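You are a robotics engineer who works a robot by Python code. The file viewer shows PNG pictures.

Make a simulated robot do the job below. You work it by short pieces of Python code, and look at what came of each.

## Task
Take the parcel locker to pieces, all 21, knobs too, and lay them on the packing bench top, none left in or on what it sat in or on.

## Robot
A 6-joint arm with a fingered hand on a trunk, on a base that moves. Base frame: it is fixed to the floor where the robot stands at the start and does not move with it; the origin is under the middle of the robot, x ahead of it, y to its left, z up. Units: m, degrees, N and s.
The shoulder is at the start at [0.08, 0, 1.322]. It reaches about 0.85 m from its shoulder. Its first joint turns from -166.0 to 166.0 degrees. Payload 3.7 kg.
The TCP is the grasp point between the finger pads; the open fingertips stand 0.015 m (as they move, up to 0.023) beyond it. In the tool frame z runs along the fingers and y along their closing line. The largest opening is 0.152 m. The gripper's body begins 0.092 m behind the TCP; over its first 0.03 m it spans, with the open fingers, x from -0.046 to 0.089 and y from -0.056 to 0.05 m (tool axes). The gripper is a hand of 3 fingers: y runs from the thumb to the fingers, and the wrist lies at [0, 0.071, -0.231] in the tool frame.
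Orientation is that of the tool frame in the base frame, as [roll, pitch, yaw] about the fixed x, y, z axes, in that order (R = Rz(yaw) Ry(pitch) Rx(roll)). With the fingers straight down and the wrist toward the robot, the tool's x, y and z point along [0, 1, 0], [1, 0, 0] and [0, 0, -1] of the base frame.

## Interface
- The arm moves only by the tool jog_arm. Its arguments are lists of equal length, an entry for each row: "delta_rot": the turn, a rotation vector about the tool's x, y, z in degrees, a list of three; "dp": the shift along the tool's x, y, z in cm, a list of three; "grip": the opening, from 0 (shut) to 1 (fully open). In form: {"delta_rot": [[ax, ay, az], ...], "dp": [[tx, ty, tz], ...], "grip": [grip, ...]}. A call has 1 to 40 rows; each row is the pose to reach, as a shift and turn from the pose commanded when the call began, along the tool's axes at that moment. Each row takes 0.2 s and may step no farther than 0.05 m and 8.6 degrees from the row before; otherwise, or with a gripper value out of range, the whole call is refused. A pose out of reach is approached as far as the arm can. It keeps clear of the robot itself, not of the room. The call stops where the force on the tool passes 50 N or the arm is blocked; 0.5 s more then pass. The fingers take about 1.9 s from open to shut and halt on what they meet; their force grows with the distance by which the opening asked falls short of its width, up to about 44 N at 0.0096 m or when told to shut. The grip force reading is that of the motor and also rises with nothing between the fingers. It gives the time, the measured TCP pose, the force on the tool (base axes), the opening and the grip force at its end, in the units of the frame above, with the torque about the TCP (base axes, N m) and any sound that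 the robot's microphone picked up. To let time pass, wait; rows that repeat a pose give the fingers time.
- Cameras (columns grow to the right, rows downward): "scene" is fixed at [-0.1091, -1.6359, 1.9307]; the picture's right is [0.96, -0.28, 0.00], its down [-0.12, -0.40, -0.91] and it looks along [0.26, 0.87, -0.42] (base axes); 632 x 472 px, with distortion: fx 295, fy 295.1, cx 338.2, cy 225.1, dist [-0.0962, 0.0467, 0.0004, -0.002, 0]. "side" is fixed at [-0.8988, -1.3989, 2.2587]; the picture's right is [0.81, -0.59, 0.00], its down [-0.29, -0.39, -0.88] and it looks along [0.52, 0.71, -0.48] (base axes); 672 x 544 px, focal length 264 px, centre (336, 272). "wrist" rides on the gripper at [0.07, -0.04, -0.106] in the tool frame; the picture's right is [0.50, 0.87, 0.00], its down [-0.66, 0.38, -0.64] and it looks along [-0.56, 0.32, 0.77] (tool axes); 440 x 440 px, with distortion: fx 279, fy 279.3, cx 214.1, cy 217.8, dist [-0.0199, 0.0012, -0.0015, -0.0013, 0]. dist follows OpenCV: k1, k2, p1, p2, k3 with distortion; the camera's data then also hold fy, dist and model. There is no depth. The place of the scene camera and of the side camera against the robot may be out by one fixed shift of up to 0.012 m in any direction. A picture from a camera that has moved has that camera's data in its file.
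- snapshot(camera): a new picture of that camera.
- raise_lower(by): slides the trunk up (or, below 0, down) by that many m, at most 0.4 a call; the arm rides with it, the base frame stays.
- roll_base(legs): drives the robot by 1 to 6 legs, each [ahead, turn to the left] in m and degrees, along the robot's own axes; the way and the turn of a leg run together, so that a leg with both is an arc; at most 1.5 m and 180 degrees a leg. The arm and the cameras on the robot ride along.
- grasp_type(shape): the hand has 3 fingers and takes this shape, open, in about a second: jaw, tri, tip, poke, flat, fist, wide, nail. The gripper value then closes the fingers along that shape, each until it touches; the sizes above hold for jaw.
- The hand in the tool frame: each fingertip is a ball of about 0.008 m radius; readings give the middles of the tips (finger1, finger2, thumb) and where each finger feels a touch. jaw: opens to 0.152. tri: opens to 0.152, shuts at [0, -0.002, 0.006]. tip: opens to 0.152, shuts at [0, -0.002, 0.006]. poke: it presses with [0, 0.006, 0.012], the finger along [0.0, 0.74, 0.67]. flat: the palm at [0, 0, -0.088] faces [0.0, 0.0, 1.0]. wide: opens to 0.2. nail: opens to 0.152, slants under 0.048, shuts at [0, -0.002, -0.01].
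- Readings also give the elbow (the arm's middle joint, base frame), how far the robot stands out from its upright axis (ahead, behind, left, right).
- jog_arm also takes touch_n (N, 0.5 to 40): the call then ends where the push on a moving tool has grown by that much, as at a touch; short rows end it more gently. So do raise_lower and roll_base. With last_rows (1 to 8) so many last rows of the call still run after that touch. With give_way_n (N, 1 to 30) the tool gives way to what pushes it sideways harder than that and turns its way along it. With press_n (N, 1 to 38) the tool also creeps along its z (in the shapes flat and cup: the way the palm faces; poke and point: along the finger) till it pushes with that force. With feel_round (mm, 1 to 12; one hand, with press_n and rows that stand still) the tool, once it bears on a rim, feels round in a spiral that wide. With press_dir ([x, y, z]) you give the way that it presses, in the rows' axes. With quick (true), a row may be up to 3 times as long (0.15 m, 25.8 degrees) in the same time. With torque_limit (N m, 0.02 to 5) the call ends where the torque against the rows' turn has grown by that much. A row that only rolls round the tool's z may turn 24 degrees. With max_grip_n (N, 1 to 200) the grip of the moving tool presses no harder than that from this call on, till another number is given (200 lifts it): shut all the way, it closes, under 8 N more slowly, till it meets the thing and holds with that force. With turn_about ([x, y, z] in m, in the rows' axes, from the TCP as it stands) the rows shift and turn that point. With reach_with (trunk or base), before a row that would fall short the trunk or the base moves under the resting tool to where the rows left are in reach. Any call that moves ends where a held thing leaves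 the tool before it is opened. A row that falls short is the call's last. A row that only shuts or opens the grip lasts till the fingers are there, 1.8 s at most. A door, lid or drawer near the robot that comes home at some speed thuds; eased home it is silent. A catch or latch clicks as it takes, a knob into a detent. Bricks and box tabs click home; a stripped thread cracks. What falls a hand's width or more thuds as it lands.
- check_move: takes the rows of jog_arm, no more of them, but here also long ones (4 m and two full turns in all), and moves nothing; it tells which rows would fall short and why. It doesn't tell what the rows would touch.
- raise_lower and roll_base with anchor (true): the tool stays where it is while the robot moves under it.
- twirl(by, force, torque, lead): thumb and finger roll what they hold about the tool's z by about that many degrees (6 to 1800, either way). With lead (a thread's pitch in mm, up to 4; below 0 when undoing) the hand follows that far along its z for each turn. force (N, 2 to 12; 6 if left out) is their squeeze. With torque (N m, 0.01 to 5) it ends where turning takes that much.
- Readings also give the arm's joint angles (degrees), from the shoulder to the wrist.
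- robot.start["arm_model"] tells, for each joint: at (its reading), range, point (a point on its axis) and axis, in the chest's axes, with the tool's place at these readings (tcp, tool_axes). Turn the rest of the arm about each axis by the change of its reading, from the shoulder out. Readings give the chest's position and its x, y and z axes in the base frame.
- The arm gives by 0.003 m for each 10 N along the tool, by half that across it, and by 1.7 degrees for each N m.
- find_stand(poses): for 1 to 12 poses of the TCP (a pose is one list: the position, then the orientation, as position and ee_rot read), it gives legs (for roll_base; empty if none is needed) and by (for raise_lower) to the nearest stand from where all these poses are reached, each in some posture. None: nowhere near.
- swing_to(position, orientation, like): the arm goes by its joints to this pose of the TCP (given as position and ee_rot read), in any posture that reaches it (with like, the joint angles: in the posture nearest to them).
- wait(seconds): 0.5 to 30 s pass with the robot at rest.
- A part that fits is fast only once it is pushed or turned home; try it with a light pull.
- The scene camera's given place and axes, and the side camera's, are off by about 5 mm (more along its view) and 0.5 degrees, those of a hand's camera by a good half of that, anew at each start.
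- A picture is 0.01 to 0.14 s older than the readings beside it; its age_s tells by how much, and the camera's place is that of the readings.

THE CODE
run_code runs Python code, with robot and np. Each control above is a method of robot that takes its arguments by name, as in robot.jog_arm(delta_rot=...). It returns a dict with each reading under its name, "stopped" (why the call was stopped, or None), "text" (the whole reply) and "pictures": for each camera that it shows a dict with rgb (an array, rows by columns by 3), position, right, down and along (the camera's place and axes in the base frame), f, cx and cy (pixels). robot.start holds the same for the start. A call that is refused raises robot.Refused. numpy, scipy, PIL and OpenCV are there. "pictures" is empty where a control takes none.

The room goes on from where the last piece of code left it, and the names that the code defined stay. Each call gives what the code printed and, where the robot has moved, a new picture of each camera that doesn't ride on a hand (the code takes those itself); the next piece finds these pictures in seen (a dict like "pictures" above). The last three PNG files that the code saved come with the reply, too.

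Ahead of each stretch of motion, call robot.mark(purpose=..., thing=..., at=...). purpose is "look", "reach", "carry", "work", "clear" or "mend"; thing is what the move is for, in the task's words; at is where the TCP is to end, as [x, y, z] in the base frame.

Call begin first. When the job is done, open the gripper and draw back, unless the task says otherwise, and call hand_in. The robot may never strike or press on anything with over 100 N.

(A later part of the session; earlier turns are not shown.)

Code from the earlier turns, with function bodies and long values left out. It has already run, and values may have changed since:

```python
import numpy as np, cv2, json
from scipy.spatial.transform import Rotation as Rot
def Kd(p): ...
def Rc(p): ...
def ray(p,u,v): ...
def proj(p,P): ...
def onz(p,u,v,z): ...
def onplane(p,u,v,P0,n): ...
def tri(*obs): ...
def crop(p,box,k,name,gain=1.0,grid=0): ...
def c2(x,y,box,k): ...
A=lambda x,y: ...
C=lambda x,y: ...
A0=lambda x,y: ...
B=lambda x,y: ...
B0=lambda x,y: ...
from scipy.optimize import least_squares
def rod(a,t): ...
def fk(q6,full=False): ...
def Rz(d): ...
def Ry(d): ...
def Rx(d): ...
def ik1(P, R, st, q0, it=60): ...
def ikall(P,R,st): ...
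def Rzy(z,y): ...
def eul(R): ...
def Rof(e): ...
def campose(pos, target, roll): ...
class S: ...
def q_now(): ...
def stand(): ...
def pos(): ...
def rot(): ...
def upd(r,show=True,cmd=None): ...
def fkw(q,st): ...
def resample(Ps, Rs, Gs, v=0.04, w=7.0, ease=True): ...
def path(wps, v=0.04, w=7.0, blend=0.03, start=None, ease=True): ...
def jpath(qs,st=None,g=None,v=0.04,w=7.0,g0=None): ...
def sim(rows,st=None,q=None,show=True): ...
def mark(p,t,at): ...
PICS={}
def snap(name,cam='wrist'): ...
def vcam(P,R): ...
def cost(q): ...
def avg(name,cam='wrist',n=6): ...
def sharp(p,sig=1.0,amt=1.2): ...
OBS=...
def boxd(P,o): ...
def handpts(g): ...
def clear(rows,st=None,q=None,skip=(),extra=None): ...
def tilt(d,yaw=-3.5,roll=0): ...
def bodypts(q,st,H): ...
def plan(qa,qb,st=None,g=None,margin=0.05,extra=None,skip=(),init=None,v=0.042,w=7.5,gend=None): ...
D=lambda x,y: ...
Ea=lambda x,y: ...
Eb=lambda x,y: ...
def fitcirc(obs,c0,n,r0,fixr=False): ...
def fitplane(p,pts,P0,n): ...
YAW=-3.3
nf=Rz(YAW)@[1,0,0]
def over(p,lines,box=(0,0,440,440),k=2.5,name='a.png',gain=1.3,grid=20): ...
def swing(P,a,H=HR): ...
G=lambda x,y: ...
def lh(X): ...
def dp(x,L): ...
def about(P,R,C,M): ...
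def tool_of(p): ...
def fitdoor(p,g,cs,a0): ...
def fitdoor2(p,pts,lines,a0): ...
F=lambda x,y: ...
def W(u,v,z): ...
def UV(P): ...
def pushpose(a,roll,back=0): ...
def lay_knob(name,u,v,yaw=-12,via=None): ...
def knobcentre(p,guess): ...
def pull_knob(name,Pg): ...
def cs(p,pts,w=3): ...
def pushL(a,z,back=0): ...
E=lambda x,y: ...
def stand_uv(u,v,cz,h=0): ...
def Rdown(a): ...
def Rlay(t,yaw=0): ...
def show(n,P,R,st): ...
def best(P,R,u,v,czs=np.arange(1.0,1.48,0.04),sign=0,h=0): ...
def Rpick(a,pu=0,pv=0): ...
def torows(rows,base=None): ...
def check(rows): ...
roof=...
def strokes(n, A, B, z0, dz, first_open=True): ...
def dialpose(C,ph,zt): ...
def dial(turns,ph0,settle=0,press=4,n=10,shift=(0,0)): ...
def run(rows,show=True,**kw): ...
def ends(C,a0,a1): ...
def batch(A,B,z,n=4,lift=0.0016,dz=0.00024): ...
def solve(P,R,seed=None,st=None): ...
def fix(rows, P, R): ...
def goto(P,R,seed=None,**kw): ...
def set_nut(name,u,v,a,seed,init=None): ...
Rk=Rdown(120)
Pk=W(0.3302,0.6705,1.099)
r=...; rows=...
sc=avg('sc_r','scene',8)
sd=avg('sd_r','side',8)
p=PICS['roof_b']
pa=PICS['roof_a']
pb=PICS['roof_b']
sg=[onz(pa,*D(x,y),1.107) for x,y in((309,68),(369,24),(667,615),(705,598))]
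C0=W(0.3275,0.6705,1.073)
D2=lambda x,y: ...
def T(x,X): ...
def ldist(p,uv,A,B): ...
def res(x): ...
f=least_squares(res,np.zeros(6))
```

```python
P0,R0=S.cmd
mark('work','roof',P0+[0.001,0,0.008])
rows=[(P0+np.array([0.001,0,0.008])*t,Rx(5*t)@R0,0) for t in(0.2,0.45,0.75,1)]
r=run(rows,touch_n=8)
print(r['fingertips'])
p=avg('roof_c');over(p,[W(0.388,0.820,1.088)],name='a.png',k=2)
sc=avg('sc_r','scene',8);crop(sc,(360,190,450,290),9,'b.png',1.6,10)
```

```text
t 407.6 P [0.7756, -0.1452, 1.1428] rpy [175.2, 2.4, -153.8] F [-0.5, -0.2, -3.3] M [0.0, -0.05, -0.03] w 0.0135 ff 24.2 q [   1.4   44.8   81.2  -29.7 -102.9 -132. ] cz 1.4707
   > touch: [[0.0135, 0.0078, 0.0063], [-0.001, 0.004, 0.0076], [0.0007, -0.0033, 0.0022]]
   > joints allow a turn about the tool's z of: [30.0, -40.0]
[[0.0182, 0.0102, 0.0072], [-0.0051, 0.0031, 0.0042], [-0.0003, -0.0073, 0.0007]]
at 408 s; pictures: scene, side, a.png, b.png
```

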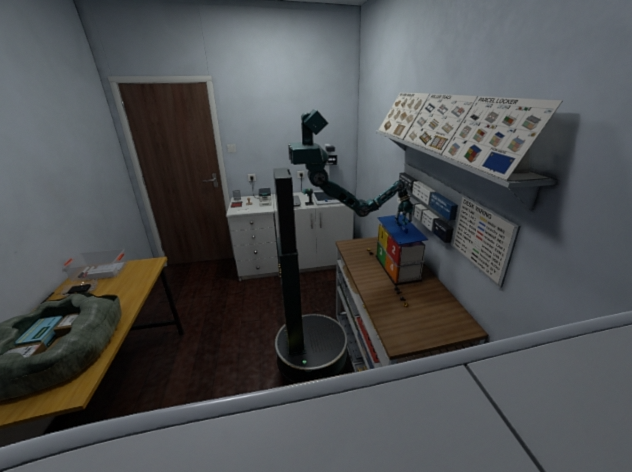

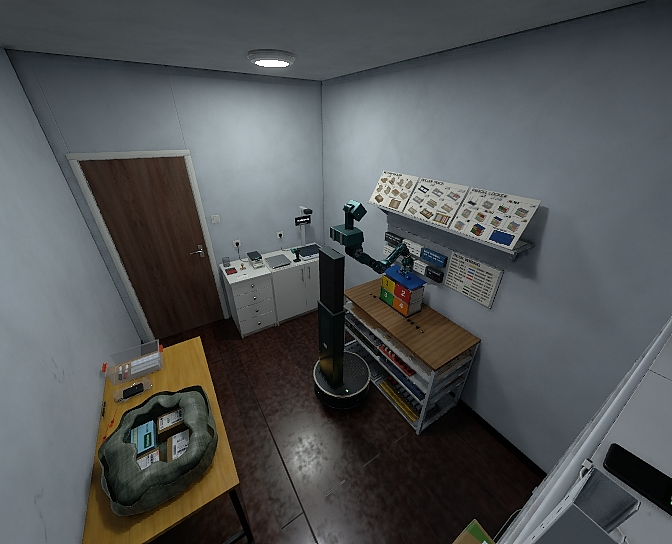

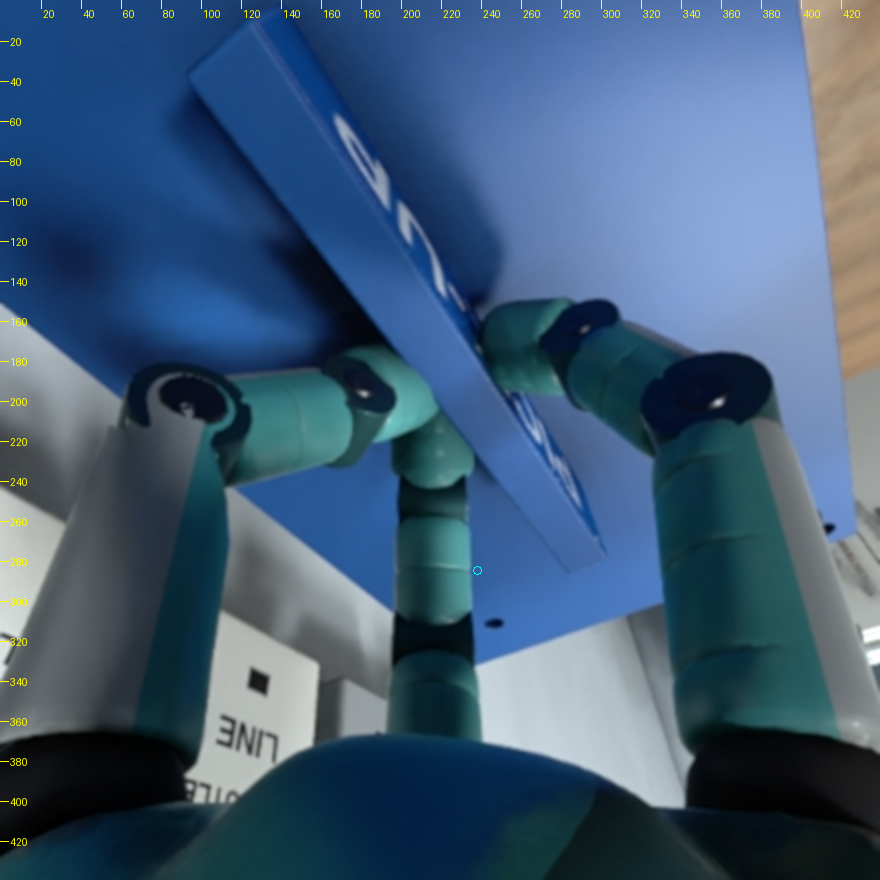

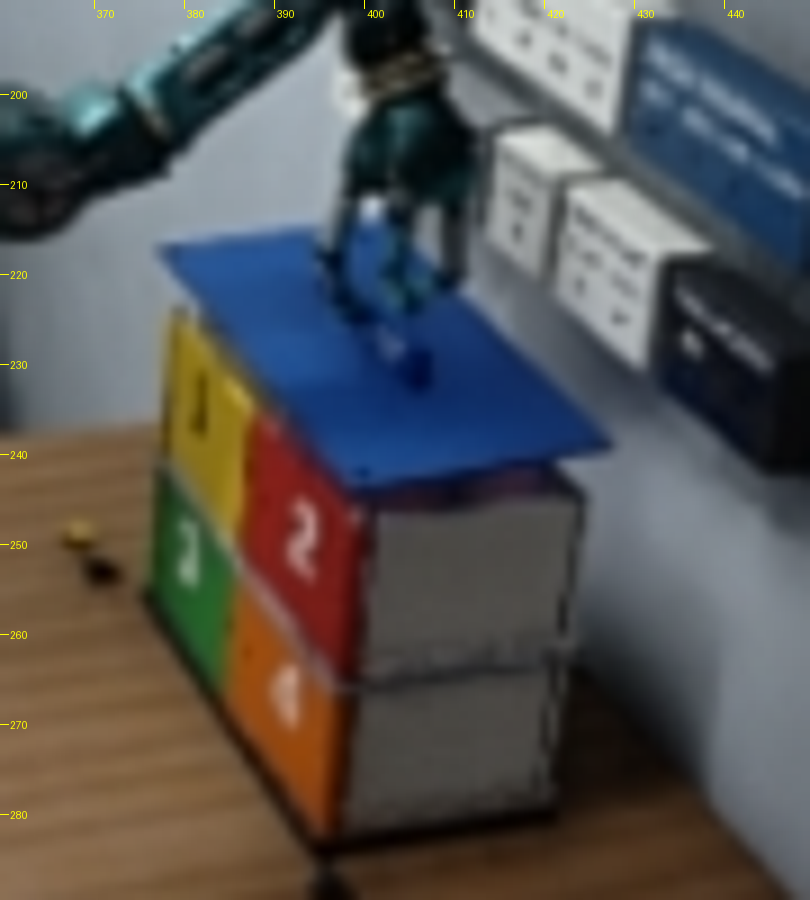

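```python
pb=PICS['roof_c']
def res(x):
    e=[];Rf=T(x,roof)
    for s,uv in zip(sg,((189,76),(256,20),(569,572),(606,553))): e+=list(proj(pb,T(x,s))[0]-D2(*uv))
    for (i,j),uvs in (((3,0),((798,0),(854,533))),((2,3),((854,533),(477,664))),((1,2),((0,304),(392,614)))):
        e+=[ldist(pb,D2(*uv),Rf[i],Rf[j]) for uv in uvs]
    return np.array(e)
f=least_squares(res,np.zeros(6));print(f.x[:3].round(4),np.degrees(f.x[3:]).round(1),f.fun.round(1))
print(T(f.x,roof).round(4))
Pn,Rn=pos(),rot()
Mr=Rot.from_rotvec(f.x[3:]).as_matrix()
cT=Rn.T@(C0+f.x[:3]-Pn)   # roof top centre in the tool frame
RT=Rn.T@Mr                # roof axes (as world when level) in tool frame
Rlev=RT.T                 # tool orientation with the roof level
def roofpose(u,v,z,pu=0,yaw=0):
    R=Rz(YAW+yaw)@Ry(-pu)@Rz(-YAW)@Rlev;return W(u,v,z)-R@cT,R
X=np.array([W(u,v,z) for u in(0.2345,0.3275,0.4205) for v in np.linspace(0.492,0.849,7) for z in(1.067,)])
ex=(T(f.x,X)-Pn)@Rn
wps=[roofpose(0.3275,0.6705,1.122),roofpose(0.22,0.70,1.122,9),roofpose(0.105,0.745,1.085,19),roofpose(0.09,0.755,0.97,11),roofpose(0.09,0.755,0.86,0),roofpose(0.09,0.755,0.818,0)]
wps[0]=(wps[0][0]+[-0.012,0,0],wps[0][1])
rows=path([(P,R,0) for P,R in wps],v=0.035,w=5,blend=0.04)
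Q=clear(rows,extra=ex,skip=('sign',));print(check(rows))
for (P,R,g),q in zip(rows,Q[1:]):
    Xw=P+ex@R.T;pts=fk(q,True)[2]@Rz(stand()[2]).T+[stand()[0],stand()[1],stand()[3]]
    print(np.round(UV(P),3),q.round(0),'lock %.3f'%boxd(Xw,OBS['locker']).min(),'elbow %.3f'%np.linalg.norm(Xw-pts[2],axis=1).min())
```

```text
[-0.0027 -0.0008  0.0389] [ 1.8 -2.4  0.5] [-0.6 -0.8  0.2  0.3  1.   0.8  0.7  2.4  1.4  1.   1.   0.7  0.8  1.7]
[[ 0.6649 -0.3157  1.1023]
 [ 0.8506 -0.3249  1.1096]
 [ 0.8678  0.0315  1.1214]
 [ 0.6822  0.0407  1.114 ]
 [ 0.6649 -0.3157  1.1023]]
rows 16 maxerr 0.0045 maxstep [ 4.  7. 13.  2.  5.  6.] margin [144.  60.   5. 119.   0.  35.] end [-16.  -1.  89. -35. -82. -99.]
  clearance {'bench': (0.012, 21), 'shelf': (0.089, 12), 'boxes': (0.078, 27), 'locker': (0.023, 20)}
would fall short: row 5 (row 5: joint 5 at its end (1 is at the shoulder); short by 0.023 m and 2.0 degrees; another posture of the arm reaches the last pose; with reach_with the robot looks for a place from which the rows are in reach)
False
[0.319 0.67  1.151] [   1.   45.   83.  -32. -106. -134.] lock 0.023 elbow 0.209
[0.286 0.679 1.153] [  -0.   39.   96.  -34. -110. -136.] lock 0.026 elbow 0.189
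[0.253 0.689 1.153] [  -2.   33.  108.  -35. -113. -137.] lock 0.026 elbow 0.176
[0.221 0.7   1.15 ] [  -4.   27.  119.  -37. -115. -137.] lock 0.026 elbow 0.169
[0.189 0.711 1.143] [  -7.   21.  127.  -39. -115. -136.] lock 0.035 elbow 0.168
[0.159 0.723 1.134] [ -10.   14.  135.  -41. -115. -134.] lock 0.029 elbow 0.173
[0.128 0.734 1.123] [ -14.    8.  141.  -44. -114. -130.] lock 0.026 elbow 0.184
[0.105 0.743 1.1  ] [ -18.    1.  142.  -45. -111. -124.] lock 0.035 elbow 0.207
[0.098 0.748 1.067] [ -19.   -3.  138.  -43. -108. -118.] lock 0.042 elbow 0.233
[0.095 0.751 1.033] [ -20.   -5.  132.  -41. -104. -114.] lock 0.046 elbow 0.255
[0.094 0.753 0.999] [ -19.   -6.  126.  -40. -100. -110.] lock 0.048 elbow 0.275
[0.094 0.753 0.965] [ -18.   -6.  118.  -38.  -97. -108.] lock 0.049 elbow 0.292
[0.096 0.753 0.931] [ -17.   -4.  110.  -36.  -94. -106.] lock 0.049 elbow 0.308
[0.098 0.753 0.897] [ -16.   -2.  101.  -35.  -90. -104.] lock 0.049 elbow 0.326
[0.098 0.753 0.862] [ -16.   -1.   92.  -35.  -84. -100.] lock 0.049 elbow 0.350
[0.098 0.753 0.849] [-16.  -1.  89. -35. -82. -99.] lock 0.049 elbow 0.362
at 408 s; pictures: scene, side
```

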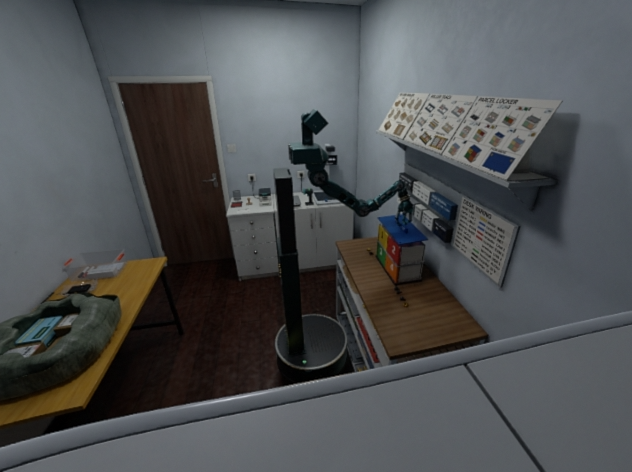

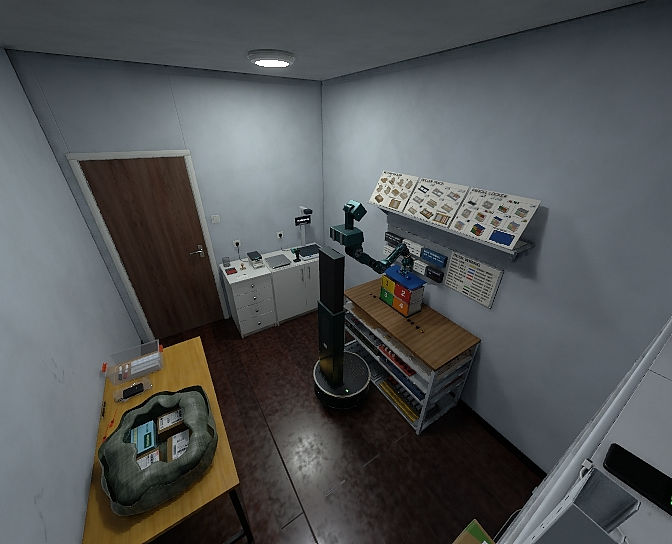

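```python
wps=[roofpose(0.315,0.672,1.12,2),roofpose(0.23,0.70,1.118,15),roofpose(0.125,0.75,1.08,26),roofpose(0.095,0.76,0.98,13),roofpose(0.09,0.757,0.865,0),roofpose(0.09,0.757,0.817,0)]
rows=path([(P,R,0) for P,R in wps],v=0.033,w=5,blend=0.04)
Q=clear(rows,extra=ex,skip=('sign',));ok=check(rows)
print(Q.round(0)[:,[2,4]].T)
print(min(boxd(P+ex@R.T,OBS['locker']).min() for P,R,g in rows))
if ok and Q[:,4].min()>-113:
    Pe,Re=roofpose(0.09,0.757,0.806)
    mark('carry','roof',Pe)
    r=run(rows)
    p=avg('roof_d');over(p,[[W(u,v,0.817) for u,v in((-0.003,0.5785),(0.183,0.5785),(0.183,0.9355),(-0.003,0.9355),(-0.003,0.5785))]],name='a.png',k=2)
    sc=avg('sc_r','scene',8);crop(sc,(330,200,440,310),8,'b.png',1.6,10)
```

```text
rows 16 maxerr 0.0000 maxstep [ 5.  7. 14.  3.  5.  5.] margin [143.  60.   6. 119.   5.  38.] end [-17.  -1.  89. -35. -82. -98.]
  clearance {'bench': (0.011, 21), 'shelf': (0.092, 12), 'boxes': (0.081, 27), 'locker': (0.02, 20)}
[[  81.   88.  102.  114.  124.  131.  137.  141.  140.  136.  130.  124.  116.  108.  100.   92.   89.]
 [-103. -105. -108. -110. -110. -109. -108. -106. -104. -103. -101.  -99.  -96.  -93.  -90.  -84.  -82.]]
0.019605533569236756
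t 411.2 P [0.5487, -0.0437, 0.8504] rpy [175.8, -0.4, -154.2] F [-0.4, -0.5, -3.8] M [-0.04, -0.04, 0.02] w 0.0139 ff 23.6 q [-17.3  -1.2  89.4 -35.5 -82.4 -98. ] cz 1.4705
   > touch: [[0.0138, 0.0079, 0.0055], [-0.001, 0.0028, 0.0069], [0.0007, -0.0025, 0.0018]]
   > joints allow a turn about the tool's z of: [60.0, -60.0]
at 411 s; pictures: scene, side, a.png, b.png
```

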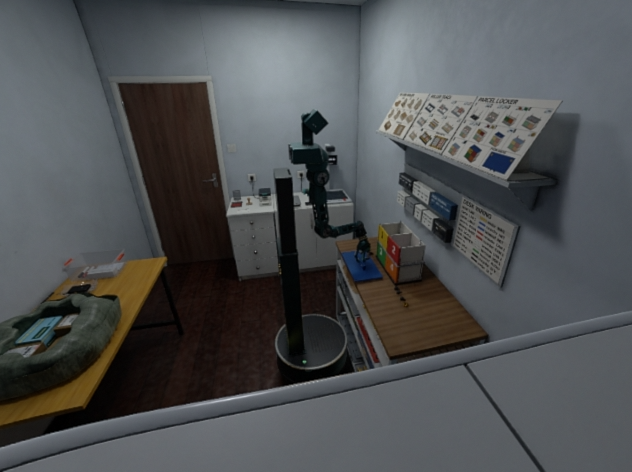

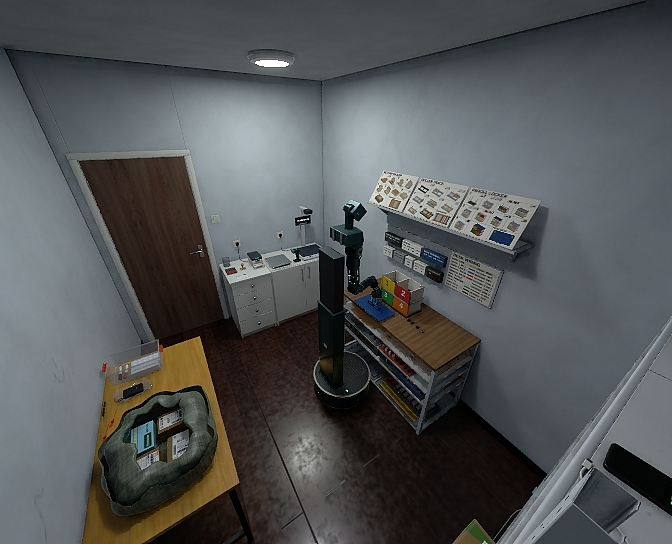

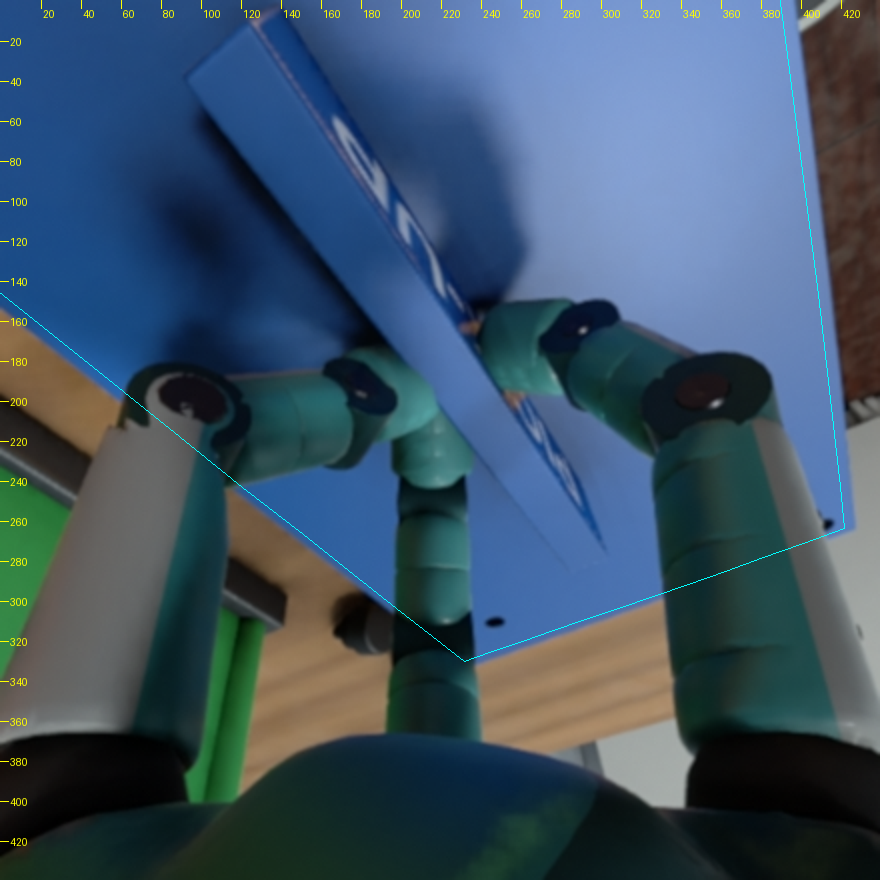

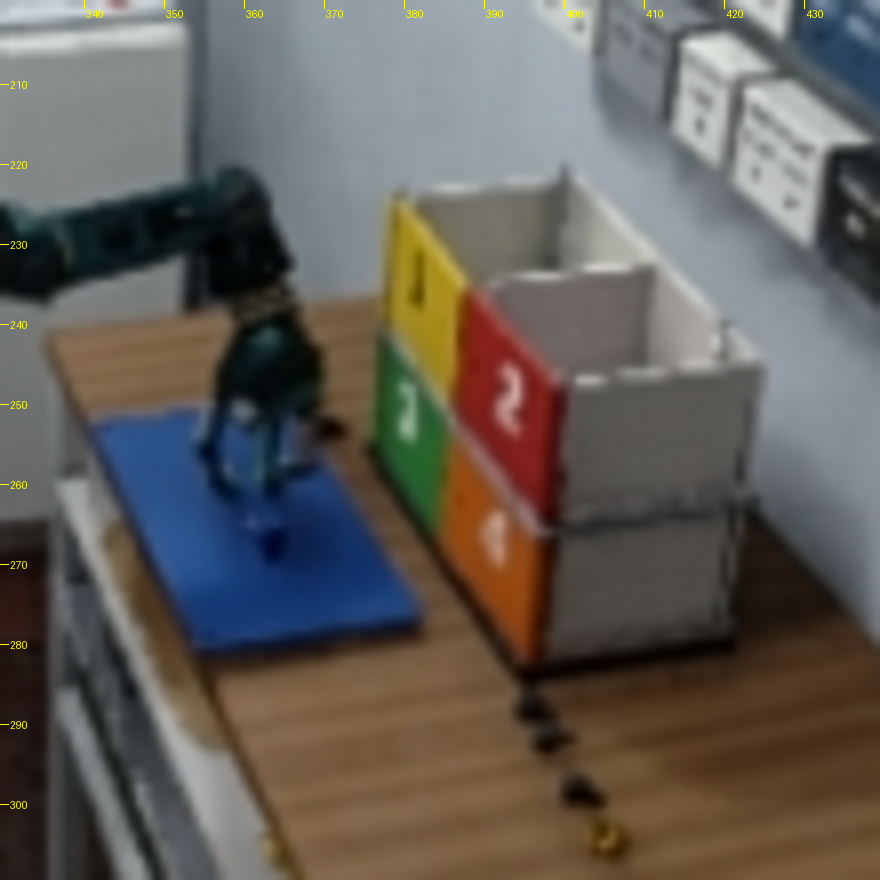

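```python
P0,R0=S.cmd
rows=[(P0+np.r_[nf[:2]*0.003*min(1,d/0.006),-d],R0,0) for d in(0.004,0.008,0.011,0.013,0.015,0.017,0.019)]
r=run(rows,touch_n=4.5)
print(r['fingertips'])
```

```text
t 413.2 P [0.5528, -0.0437, 0.8352] rpy [175.8, -0.4, -154.3] F [-0.2, 0.9, -2.0] M [-0.03, 0.03, 0.01] w 0.0141 ff 24.2 q [-17.   -0.1  85.  -35.8 -79.6 -96.2] cz 1.4705
   > touch: [[0.0137, 0.0086, 0.0063], [-0.0006, 0.0041, 0.0068], [0.0009, -0.0033, 0.002]]
   > joints allow a turn about the tool's z of: [80.0, -60.0]
   > stopped in row 7: the force on the tool changed by as much as was asked; the commanded pose now lies on the row's line, as far along as the tool got
   STOPPED stopped in row 7: the force on the tool changed by as much as was asked; the commanded pose now lies on the row's line, as far along as the tool got
[[0.0182, 0.0102, 0.0072], [-0.0051, 0.0031, 0.0042], [0.0005, -0.006, 0.0015]]
at 413 s; pictures: scene, side
```

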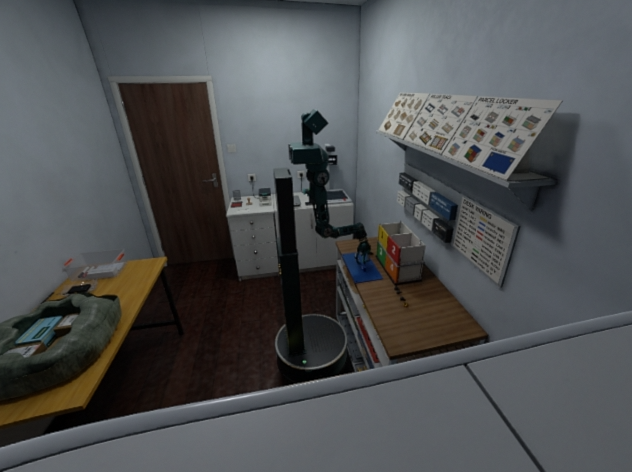

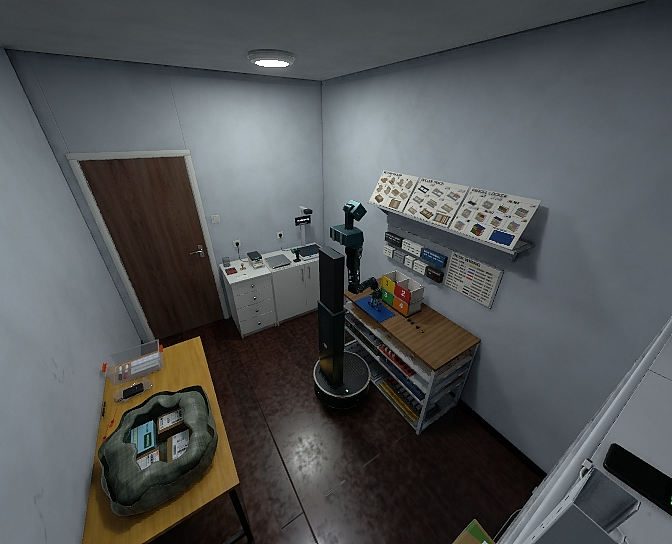

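```python
def ikq(P,R,st,s=-1):
    d=np.array(P)-[st[0],st[1],0];a=-(np.degrees(np.arctan2(d[1],d[0]))-st[2])
    for seed in([a,45,70,30*s,-80,130*s],[a,45,70,0,-40,165*s],[a,45,70,60*s,-60,70*s]):
        q,e=ik1(P,R,st,seed,50)
        if e<1e-3:return q.round().astype(int).tolist()
    return 'x%.3f'%e+str(q.round().astype(int).tolist())
for ub in(-0.282,-0.34):
  print('base u',ub)
  for a in(180,120,60):
    for v in(0.76,0.80):
        print(' door1 a',a,'v',v,[ikq(W(0.24,v,z),Rdown(a),stand_uv(ub,0.714,1.472,1)) for z in(1.062,1.20)])
  for v in(0.838,0.67,0.503):
    for a,pu in((90,0),(90,15),(150,0),(150,15)):
        print(' S a',a,pu,'v',v,[ikq(W(0.32,v,z),Rpick(a,pu),stand_uv(ub,0.714,1.472,1)) for z in(1.062,1.10,1.21)])
```

```text
base u -0.282
 door1 a 180 v 0.76 ['x0.012[-6, 19, 108, -4, -88, -172]', 'x0.022[-6, 35, 118, -5, -113, -172]']
 door1 a 180 v 0.8 [[-12, 20, 107, -8, -88, -170], 'x0.007[-12, 36, 116, -9, -113, -172]']
 door1 a 120 v 0.76 [[-14, 26, 97, -40, -106, -123], 'x0.048[-14, 40, 106, -48, -115, -141]']
 door1 a 120 v 0.8 [[-19, 28, 94, -42, -107, -118], 'x0.054[-19, 41, 103, -50, -115, -137]']
 door1 a 60 v 0.76 ['x0.127[-13, 38, 77, -43, -115, -73]', 'x0.210[-15, 53, 84, -67, -115, -101]']
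 door1 a 60 v 0.8 ['x0.138[-17, 40, 74, -40, -115, -67]', 'x0.225[-20, 55, 80, -65, -115, -94]']
 S a 90 0 v 0.838 [[-19, 53, 45, -40, -109, -79], [-19, 53, 52, -41, -114, -84], 'x0.066[-20, 61, 60, -48, -115, -97]']
 S a 90 15 v 0.838 [[-22, 39, 71, -45, -108, -77], [-22, 41, 75, -47, -113, -82], 'x0.050[-22, 50, 82, -53, -115, -96]']
 S a 150 0 v 0.838 [[-18, 37, 77, -29, -85, -136], [-18, 39, 81, -29, -91, -139], [-18, 49, 87, -30, -105, -147]]
 S a 150 15 v 0.838 [[-20, 26, 90, -36, -76, -130], [-20, 29, 95, -35, -82, -134], [-20, 40, 103, -35, -97, -145]]
 S a 90 0 v 0.67 [[-2, 44, 63, -42, -105, -99], [-2, 46, 68, -43, -109, -104], 'x0.034[-2, 55, 75, -48, -115, -116]']
 S a 90 15 v 0.67 [[-2, 32, 83, -42, -100, -95], [-2, 35, 88, -43, -105, -99], 'x0.013[-2, 45, 94, -47, -115, -112]']
 S a 150 0 v 0.67 [[2, 32, 85, -18, -82, -154], [2, 35, 89, -18, -88, -157], [2, 46, 95, -19, -104, -162]]
 S a 150 15 v 0.67 [[2, 22, 98, -19, -70, -150], [2, 25, 103, -18, -77, -153], [2, 36, 110, -18, -95, -159]]
 S a 90 0 v 0.503 [[16, 48, 54, -38, -90, -110], [16, 50, 60, -39, -95, -114], [16, 58, 68, -41, -108, -124]]
 S a 90 15 v 0.503 [[18, 36, 77, -34, -86, -107], [18, 38, 81, -34, -92, -111], [18, 48, 88, -35, -106, -121]]
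 S a 150 0 v 0.503 [[22, 38, 74, -6, -73, -171], [22, 40, 79, -6, -79, -172], 'x0.008[22, 50, 85, -6, -95, -172]']
 S a 150 15 v 0.503 [[25, 28, 88, 0, -62, -171], [25, 30, 93, 0, -69, -171], [25, 41, 100, 0, -88, -171]]
base u -0.34
 door1 a 180 v 0.76 ['x0.013[-5, 28, 94, -4, -82, -172]', 'x0.021[-5, 41, 103, -4, -105, -172]']
 door1 a 180 v 0.8 [[-10, 29, 92, -7, -81, -170], 'x0.006[-10, 42, 102, -7, -104, -172]']
 door1 a 120 v 0.76 [[-12, 35, 80, -38, -99, -119], 'x0.003[-12, 47, 90, -43, -115, -134]']
 door1 a 120 v 0.8 [[-16, 37, 77, -40, -100, -115], 'x0.008[-16, 48, 87, -44, -115, -130]']
 door1 a 60 v 0.76 ['x0.057[-10, 50, 52, -36, -115, -63]', 'x0.161[-12, 60, 64, -51, -115, -84]']
 door1 a 60 v 0.8 ['x0.056[-14, 52, 46, -33, -115, -57]', 'x0.168[-16, 62, 60, -48, -115, -77]']
 S a 90 0 v 0.838 ['x0.031[-17, 72, 4, -36, -90, -67]', 'x0.024[-17, 72, 10, -37, -96, -71]', 'x0.004[-17, 83, 10, -39, -103, -77]']
 S a 90 15 v 0.838 [[-19, 52, 44, -43, -97, -69], [-19, 53, 51, -43, -103, -75], [-19, 60, 61, -47, -114, -87]]
 S a 150 0 v 0.838 [[-16, 49, 54, -29, -74, -132], [-16, 50, 59, -28, -80, -136], [-16, 58, 67, -28, -94, -143]]
 S a 150 15 v 0.838 [[-18, 36, 73, -36, -69, -127], [-18, 38, 78, -34, -74, -132], [-18, 47, 86, -33, -89, -141]]
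 S a 90 0 v 0.67 [[-1, 67, 13, -40, -84, -82], [-1, 61, 34, -40, -96, -92], [-1, 66, 47, -43, -109, -104]]
 S a 90 15 v 0.67 [[-2, 43, 62, -41, -92, -88], [-2, 45, 68, -41, -97, -93], [-2, 53, 75, -44, -109, -104]]
 S a 150 0 v 0.67 [[2, 43, 65, -19, -72, -151], [2, 45, 69, -18, -79, -153], [2, 54, 76, -18, -94, -158]]
 S a 150 15 v 0.67 [[2, 31, 82, -20, -63, -148], [2, 33, 87, -19, -70, -150], [2, 43, 94, -18, -87, -156]]
 S a 90 0 v 0.503 ['x0.020[15, 70, 8, -40, -71, -93]', 'x0.006[15, 68, 20, -39, -79, -99]', [15, 72, 34, -39, -94, -111]]
 S a 90 15 v 0.503 [[16, 48, 54, -35, -78, -100], [16, 49, 60, -35, -84, -104], [16, 57, 68, -35, -97, -113]]
 S a 150 0 v 0.503 [[20, 50, 50, -8, -61, -167], [20, 51, 56, -8, -68, -169], [20, 59, 64, -7, -84, -171]]
 S a 150 15 v 0.503 [[22, 37, 71, -3, -55, -168], [22, 39, 76, -2, -62, -168], [22, 48, 84, -2, -79, -169]]
at 413 s; pictures: none, as the robot has not moved
```

```python
def rng(poses,u,v,s=-1,h=1,czs=np.arange(1.0,1.481,0.03)):
    out=[]
    for cz in czs:
        st=stand_uv(u,v,cz,h);ms=[];q=None
        for P,R in poses:
            d=np.array(P)-[st[0],st[1],0];a=-(np.degrees(np.arctan2(d[1],d[0]))-st[2])
            for seed in ([q] if q is not None else [])+[[a,45,70,30*s,-70,130*s],[a,45,50,80*s,-30,90*s]]:
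                q,e=ik1(P,R,st,seed,30)
                if e<1e-3:break
            if e>=1e-3:ms=None;break
            ms.append(min(q[4]+115,55-q[4],172-abs(q[5]),(q[2]-20)/2,q[1]+22,147-q[2]))
        if ms and min(ms)>1.5:out.append((cz,min(ms),q))
    if not out:return '-'
    b=max(out,key=lambda o:o[1])
    return '%.2f-%.2f best %.2f m%.0f q%s | top q%s'%(out[0][0],out[-1][0],b[0],b[1],b[2].round().astype(int).tolist(),out[-1][2].round().astype(int).tolist())
def layposes(uf,v,t,psi=0,H=0.118,roll=180):
    R=tilt(t,YAW+psi,roll);d=Rz(YAW+psi)@[1,0,0];F=W(uf,v,0.80)
    return [(F-R[:,2]*H+[0,0,0.003],R),(F-d*(H+0.003)+[0,0,0.021],R)]
for nm,uf,v in(('r1 in',0.538,0.95),('r1 out',0.538,1.085),('r2 in',0.408,0.95),('r2 out',0.408,1.085),('r3',0.256,1.06),('r4',0.126,1.06)):
    for t in(40,50):
        print(nm,t,rng(layposes(uf,v,t),-0.282,0.714))
for v in(0.838,0.67,0.503):
    for pu in(0,10):
        print('S',v,pu,rng([(W(0.32,v,z),Rpick(90,pu)) for z in(1.063,1.085)],-0.282,0.714))
```

```text
r1 in 40 1.00-1.30 best 1.12 m30 q[-30, 31, 82, -57, -37, -130] | top q[-30, 37, 31, -123, -37, -51]
r1 in 50 1.00-1.30 best 1.15 m26 q[-28, 34, 77, -45, -43, -138] | top q[-28, 37, 40, -93, -29, -81]
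r1 out 40 1.00-1.18 best 1.00 m18 q[-42, 53, 65, -63, -50, -128] | top q[-42, 52, 27, -102, -44, -74]
r1 out 50 1.00-1.15 best 1.03 m10 q[-41, 57, 58, -54, -54, -132] | top q[-41, 53, 40, -72, -43, -106]
r2 in 40 1.00-1.39 best 1.18 m33 q[-40, 11, 101, -67, -46, -121] | top q[-40, 20, 38, -121, -50, -47]
r2 in 50 1.00-1.42 best 1.27 m34 q[-38, 12, 87, -65, -44, -115] | top q[-38, 23, 35, -112, -42, -53]
r2 out 40 1.00-1.30 best 1.06 m34 q[-53, 34, 90, -68, -61, -130] | top q[-53, 35, 35, -104, -57, -65]
r2 out 50 1.00-1.33 best 1.12 m31 q[-51, 34, 84, -60, -63, -129] | top q[-51, 38, 30, -95, -51, -70]
r3 40 1.00-1.39 best 1.15 m36 q[-71, 14, 104, -81, -74, -118] | top q[-71, 23, 34, -100, -75, -55]
r3 50 1.00-1.42 best 1.18 m36 q[-68, 15, 103, -71, -76, -122] | top q[-68, 23, 36, -92, -67, -60]
r4 40 1.00-1.39 best 1.06 m23 q[-92, 18, 119, -92, -92, -137] | top q[-92, 17, 43, -89, -92, -61]
r4 50 1.00-1.42 best 1.33 m26 q[-88, 8, 79, -80, -89, -88] | top q[-88, 16, 48, -81, -85, -64]
S 0.838 0 1.48-1.48 best 1.48 m4 q[-19, 53, 48, -40, -111, -81] | top q[-19, 53, 48, -40, -111, -81]
S 0.838 10 1.48-1.48 best 1.48 m4 q[-21, 44, 66, -44, -111, -81] | top q[-21, 44, 66, -44, -111, -81]
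S 0.67 0 1.45-1.48 best 1.48 m8 q[-2, 45, 65, -42, -107, -101] | top q[-2, 45, 65, -42, -107, -101]
S 0.67 10 1.42-1.48 best 1.48 m11 q[-2, 37, 79, -42, -104, -99] | top q[-2, 37, 79, -42, -104, -99]
S 0.503 0 1.30-1.48 best 1.45 m19 q[16, 50, 61, -39, -96, -115] | top q[16, 49, 57, -38, -92, -111]
S 0.503 10 1.30-1.48 best 1.48 m25 q[17, 40, 73, -35, -90, -110] | top q[17, 40, 73, -35, -90, -110]
at 413 s; pictures: none, as the robot has not moved
```

```python
P0,R0=S.cmd
mark('clear','roof',P0+[0,0,0.045])
g1=0.045/0.152
rows=[(P0,R0,g1)]+path([(P0+[0,0,0.04],R0,g1)],start=(P0,R0,g1),v=0.025,ease=False)
r=run(rows)
OBS.pop('sign',None)
c=W(0.092,0.757,0);OBS['roof']=((c[0],c[1]),-3.3,0.094,0.18,0.8,0.81)
OBS['rsign']=((c[0]-0.003,c[1]),-3.3,0.01,0.082,0.8,0.842)
Ph=W(0.315,0.838,1.105);Rh=Rpick(102,6)
rows=goto(Ph,Rh,[-20,45,65,-42,-108,-90],margin=0.04,gend=0.04/0.152)
Q=clear(rows);print(check(rows));print(Q.round(0))
print(np.round([UV(P) for P,R,g in rows],3))
```

```text
t 414.9 P [0.5503, -0.0441, 0.875] rpy [175.8, -0.2, -154.2] F [0.0, 0.6, -1.0] M [0.03, 0.02, 0.01] w 0.0453 ff 0.1 q [ -16.9   -1.3   95.1  -35.2  -86.8 -101.5] cz 1.4705
   > joints allow a turn about the tool's z of: [50.0, -60.0]
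rows 15 maxerr 0.0000 maxstep [5. 5. 5. 2. 6. 2.] margin [119.  67.  49. 119.   4.  65.] end [ -21.   44.   71.  -45. -111.  -97.]
  clearance {'bench': (0.075, 6), 'locker': (-0.003, 6), 'roof': (0.065, 6), 'rsign': (0.038, 0)}
True
[[ -17.   -1.   95.  -35.  -87. -102.]
 [ -17.    1.   96.  -34.  -92. -102.]
 [ -20.    5.   98.  -34.  -98. -103.]
 [ -24.    8.   98.  -33. -101. -104.]
 [ -29.   12.   98.  -34. -102. -105.]
 [ -34.   15.   96.  -34. -103. -106.]
 [ -39.   18.   94.  -35. -103. -107.]
 [ -43.   22.   91.  -36. -103. -107.]
 [ -45.   27.   87.  -38. -103. -106.]
 [ -43.   32.   82.  -40. -104. -105.]
 [ -39.   36.   79.  -41. -105. -103.]
 [ -35.   38.   77.  -42. -106. -102.]
 [ -31.   40.   75.  -43. -108. -100.]
 [ -27.   42.   73.  -44. -109.  -99.]
 [ -22.   44.   72.  -45. -110.  -97.]
 [ -21.   44.   71.  -45. -111.  -97.]]
[[0.11  0.766 0.893]
 [0.122 0.793 0.922]
 [0.131 0.827 0.943]
 [0.137 0.864 0.959]
 [0.141 0.902 0.973]
 [0.144 0.941 0.988]
 [0.147 0.978 1.004]
 [0.162 1.009 1.026]
 [0.194 1.007 1.048]
 [0.225 0.985 1.062]
 [0.252 0.956 1.073]
 [0.275 0.924 1.083]
 [0.294 0.889 1.092]
 [0.31  0.853 1.101]
 [0.315 0.838 1.105]]
at 415 s; pictures: scene, side
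```

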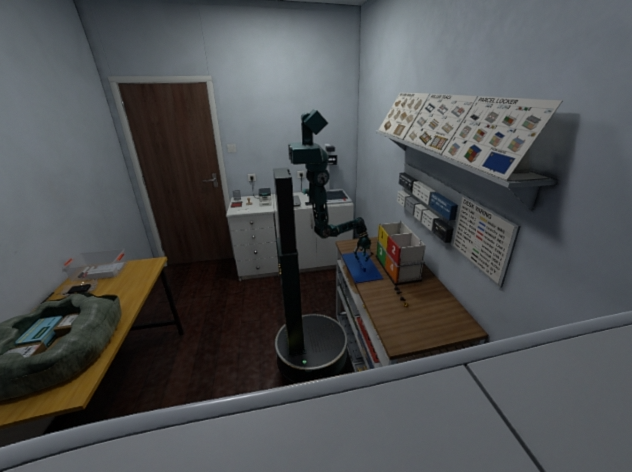

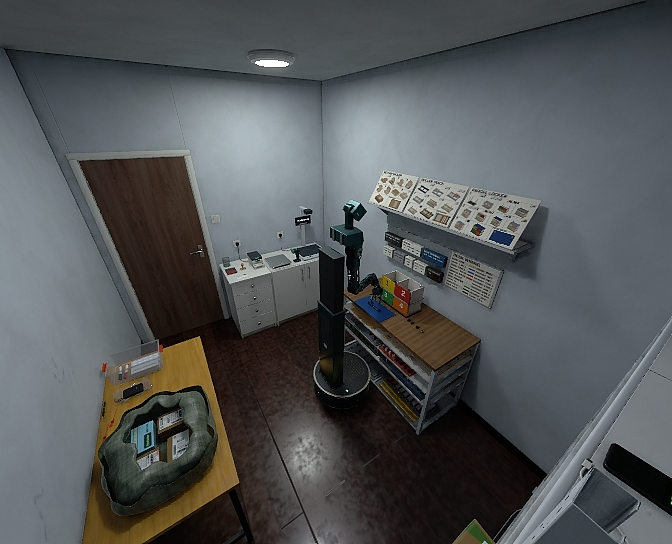

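```python
def obox(u,v,hu,hv,z0,z1): c=W(u,v,0);return ((c[0],c[1]),-3.3,hu,hv,z0,z1)
OBS['locker']=obox(0.3275,0.6705,0.093,0.179,0.8,1.067)
for k,(u,v,z) in dict(rodRL=(0.388,0.820,1.089),rodRR=(0.388,0.523,1.089),rodFL=(0.244,0.84,1.074),rodFR=(0.244,0.501,1.074)).items(): OBS[k]=obox(u,v,0.004,0.004,0.8,z)
rows=path([(W(0.15,0.80,1.02),Rpick(125,14),0.04/0.152),(W(0.20,0.83,1.108),Rpick(135,16)),(Ph,Rh)],blend=0.05)
Q=clear(rows);ok=check(rows);print(ok);print(Q.round(0)[:,[2,4]].T)
if ok and Q[:,4].min()>-113.5:
    mark('reach','upper left side wall',W(0.325,0.838,1.063))
    r=run(rows)
    p=avg('s1_a')
    wl=lambda v,z=1.066:[W(0.252,v,z),W(0.402,v,z)]
    over(p,[wl(0.838),wl(0.67),wl(0.503),[W(0.405,0.5,1.066),W(0.405,0.84,1.066)],W(0.388,0.820,1.088),W(0.388,0.523,1.088)],name='a.png')
```

```text
rows 12 maxerr 0.0000 maxstep [ 3.  7. 12.  3.  3.  7.] margin [136.  65.  27. 116.   4.  50.] end [ -21.   44.   71.  -45. -111.  -97.]
  clearance {'bench': (0.078, 6), 'locker': (0.019, 0), 'roof': (0.068, 6), 'rsign': (0.037, 0), 'rodRL': (0.05, 3), 'rodFL': (0.013, 0)}
True
[[  95.   99.  105.  111.  116.  119.  120.  117.  108.   99.   88.   77.   71.]
 [ -87.  -88.  -92.  -95.  -97.  -99. -100. -103. -106. -108. -110. -111. -111.]]
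t 417.7 P [0.7666, 0.0233, 1.1091] rpy [-178.5, 6.1, -171.3] F [0.2, -0.5, -0.3] M [0.0, -0.01, 0.0] w 0.041 ff 0.1 q [ -21.2   44.2   72.5  -45.7 -111.7  -97.1] cz 1.4705
   > joints allow a turn about the tool's z of: [0.0, -80.0]
at 418 s; pictures: scene, side, a.png
```

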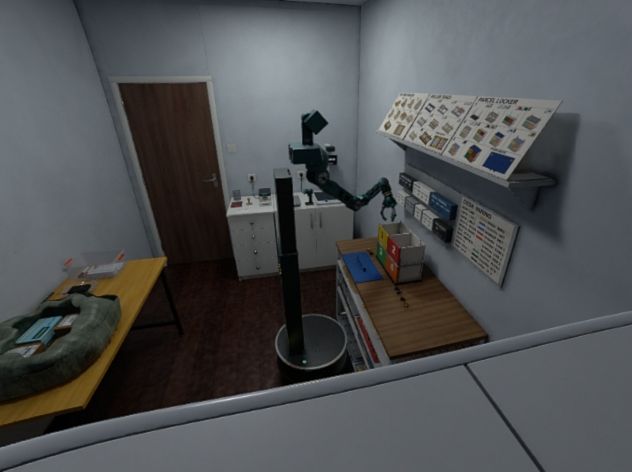

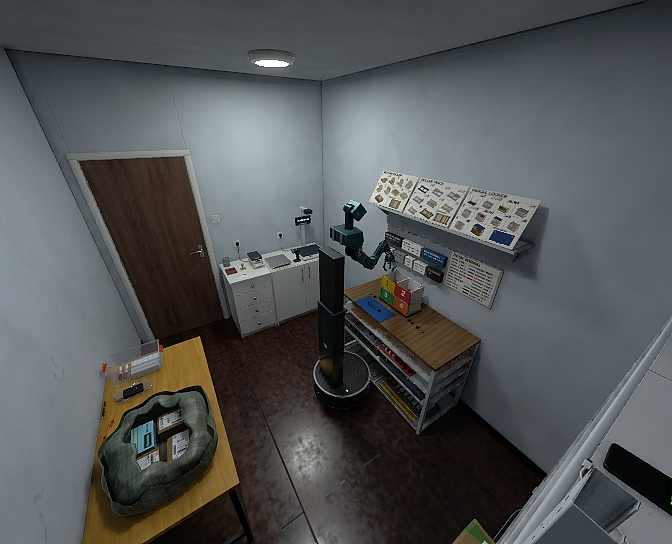

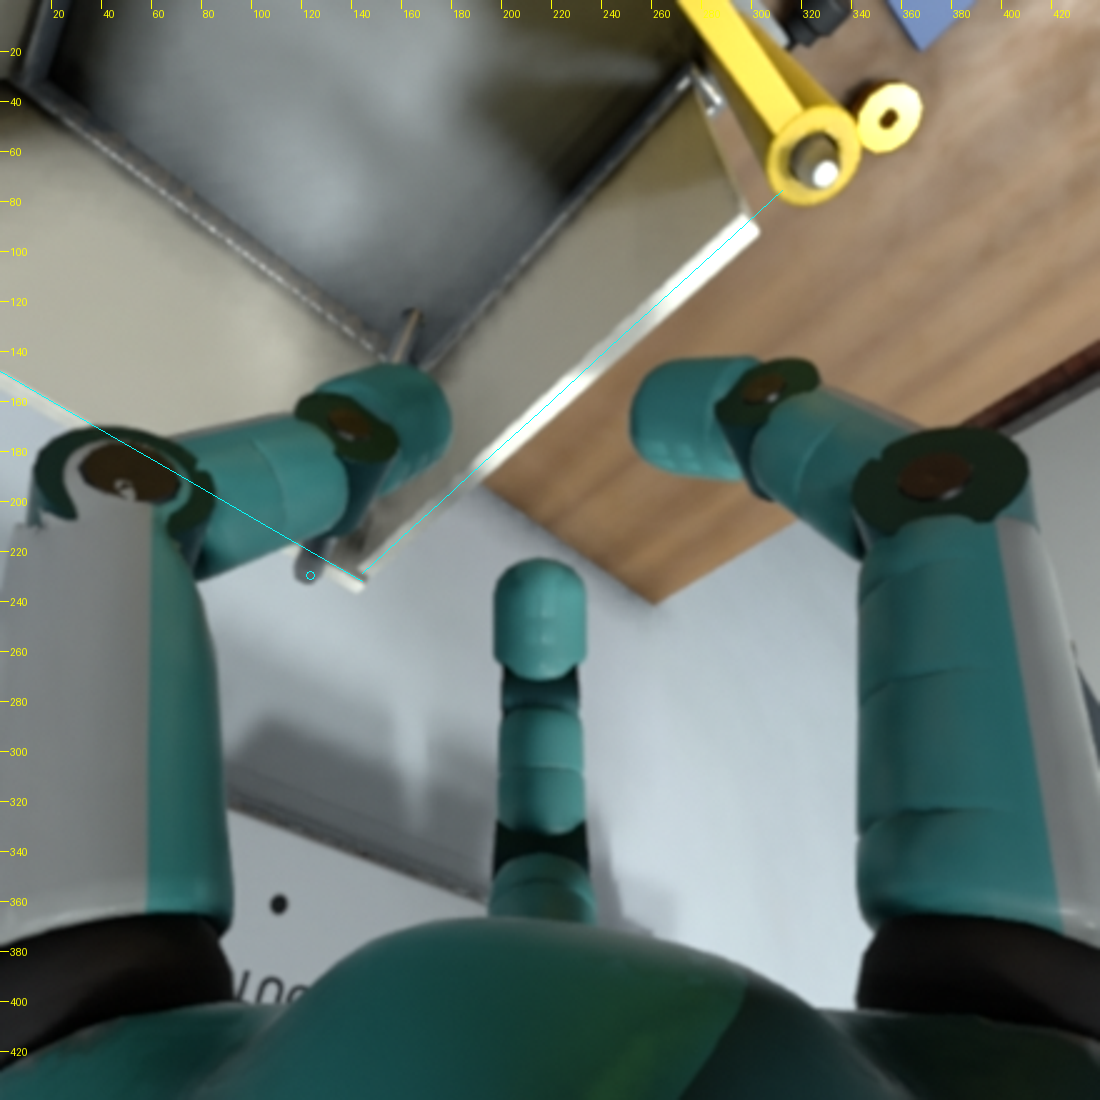

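```python
p=PICS['s1_a']
for nm,xy,z in (('front in',(745,213),1.066),('front out',(759,232),1.066),('mid in',(470,467),1.066),('mid out',(484,478),1.066),('rear out',(364,577),1.066),('B end r',(357,592),1.066),('B end f',(366,583),1.066),('B r',(0,390),1.066),('B f',(0,368),1.066),('sleeve l',(767,160),1.064),('sleeve r',(861,150),1.064),('rod top',(826,174),1.073),('rod at sleeve',(813,155),1.064),('door in',(678,0),1.064),('door out',(708,0),1.064),('bench corner',(654,603),0.8),('nut',(889,117),0.82),('roofc',(922,50),0.806),('M rod',(413,316),0.948)):
    print(nm,np.round(UV(onz(p,*D(*xy),z)),4))
crop(p,(230,0,370,110),7,'b.png',1.3,10);crop(p,(0,0,200,150),5,'c.png',1.6,10)
```

```text
front in [0.2592 0.8363 1.066 ]
front out [0.2595 0.8411 1.066 ]
mid in [0.3457 0.8363 1.066 ]
mid out [0.3459 0.8412 1.066 ]
rear out [0.4029 0.8392 1.066 ]
B end r [0.4107 0.8414 1.066 ]
B end f [0.4049 0.8411 1.066 ]
B r [0.4112 0.7357 1.066 ]
B f [0.404  0.7342 1.066 ]
sleeve l [0.2509 0.8323 1.064 ]
sleeve r [0.2384 0.8432 1.064 ]
rod top [0.2448 0.8384 1.073 ]
rod at sleeve [0.2447 0.8377 1.064 ]
door in [0.2464 0.8022 1.064 ]
door out [0.2431 0.8058 1.064 ]
bench corner [0.5425 1.1468 0.8   ]
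nut [0.2139 0.9435 0.82  ]
roofc [0.1882 0.9353 0.806 ]
M rod [0.3865 0.8177 0.948 ]
at 418 s; pictures: b.png, c.png
```

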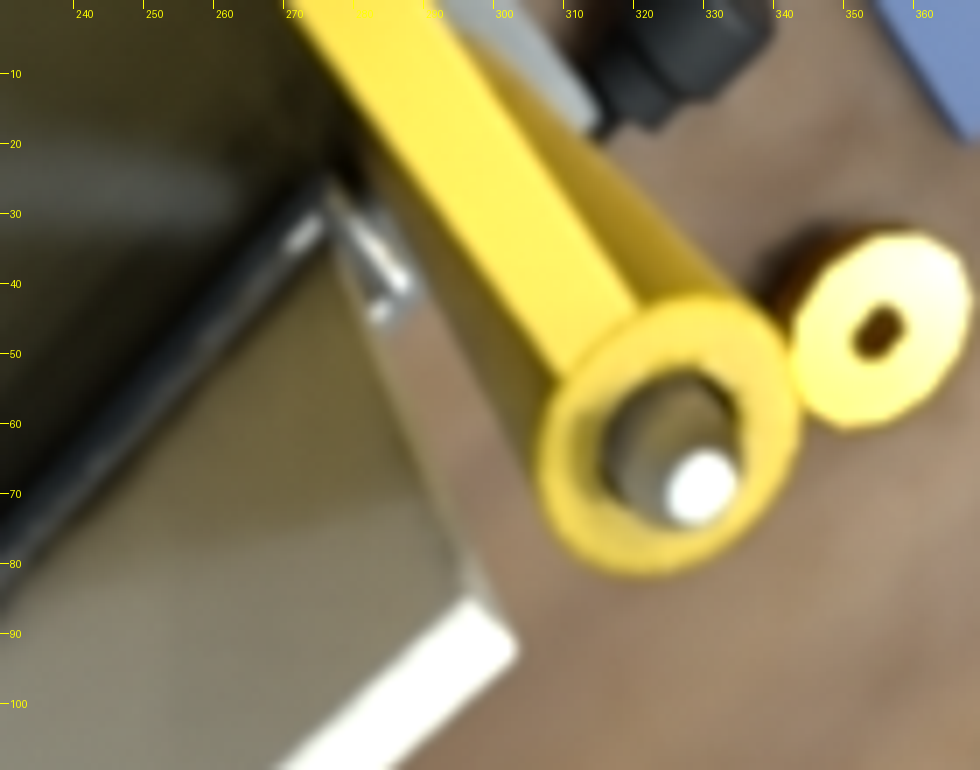

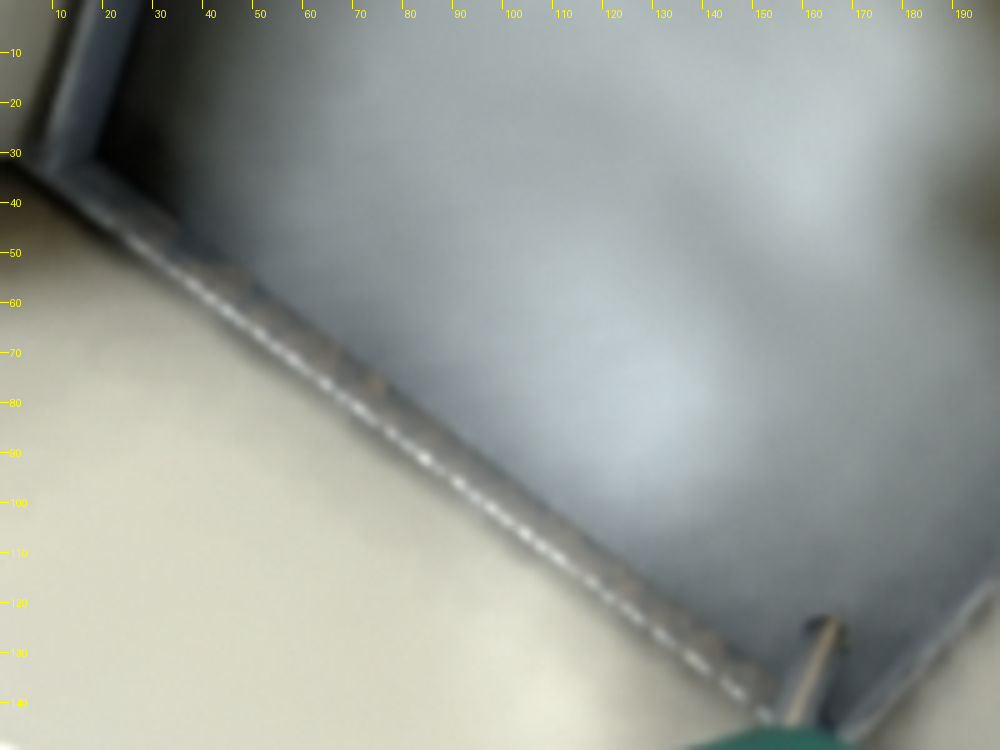

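```python
def pinch(Pk,Rk,force=22,g=0.03/0.152,v=0.02,via=None):
    rows=path((via or [])+[(Pk,Rk,g)],v=v)+[(Pk,Rk,0)]*3
    Q,e=sim(rows)
    if not check(rows):return None
    r=run(rows,max_grip_n=force);print('   tips',r['fingertips']);return r
Pk=W(0.331,0.8398,1.0625);Rk=Rdown(90)
r=pinch(Pk,Rk,via=[(Pk+[-0.002,0,0.018],Rpick(92,1),0.032/0.152)])
p=avg('s1_b');over(p,[],name='a.png',k=2)
```

```text
rows 7 maxerr 0.0001 maxstep [ 1.  5. 12.  2.  3.  7.] margin [144.  68.  35. 120.   4.  79.] end [ -19.   56.   37.  -39. -106.  -77.]
t 421.1 P [0.7845, 0.0263, 1.0654] rpy [179.8, 0.1, 176.8] F [0.0, -0.3, 0.2] M [0.06, 0.0, -0.01] w 0.0061 ff 22.4 q [ -19.3   55.4   40.2  -38.9 -107.1  -77.9] cz 1.4705
   > mean force: [-0.19, 0.32, 0.09]
   > touch: [-, -, [0.0, -0.0093, 0.0045]]
   > joints allow a turn about the tool's z of: [10.0, -90.0]
   tips [[0.005, 0.003, 0.007], [-0.0046, 0.0032, 0.0063], [0.0011, -0.0143, 0.0036]]
at 421 s; pictures: scene, side, a.png
```

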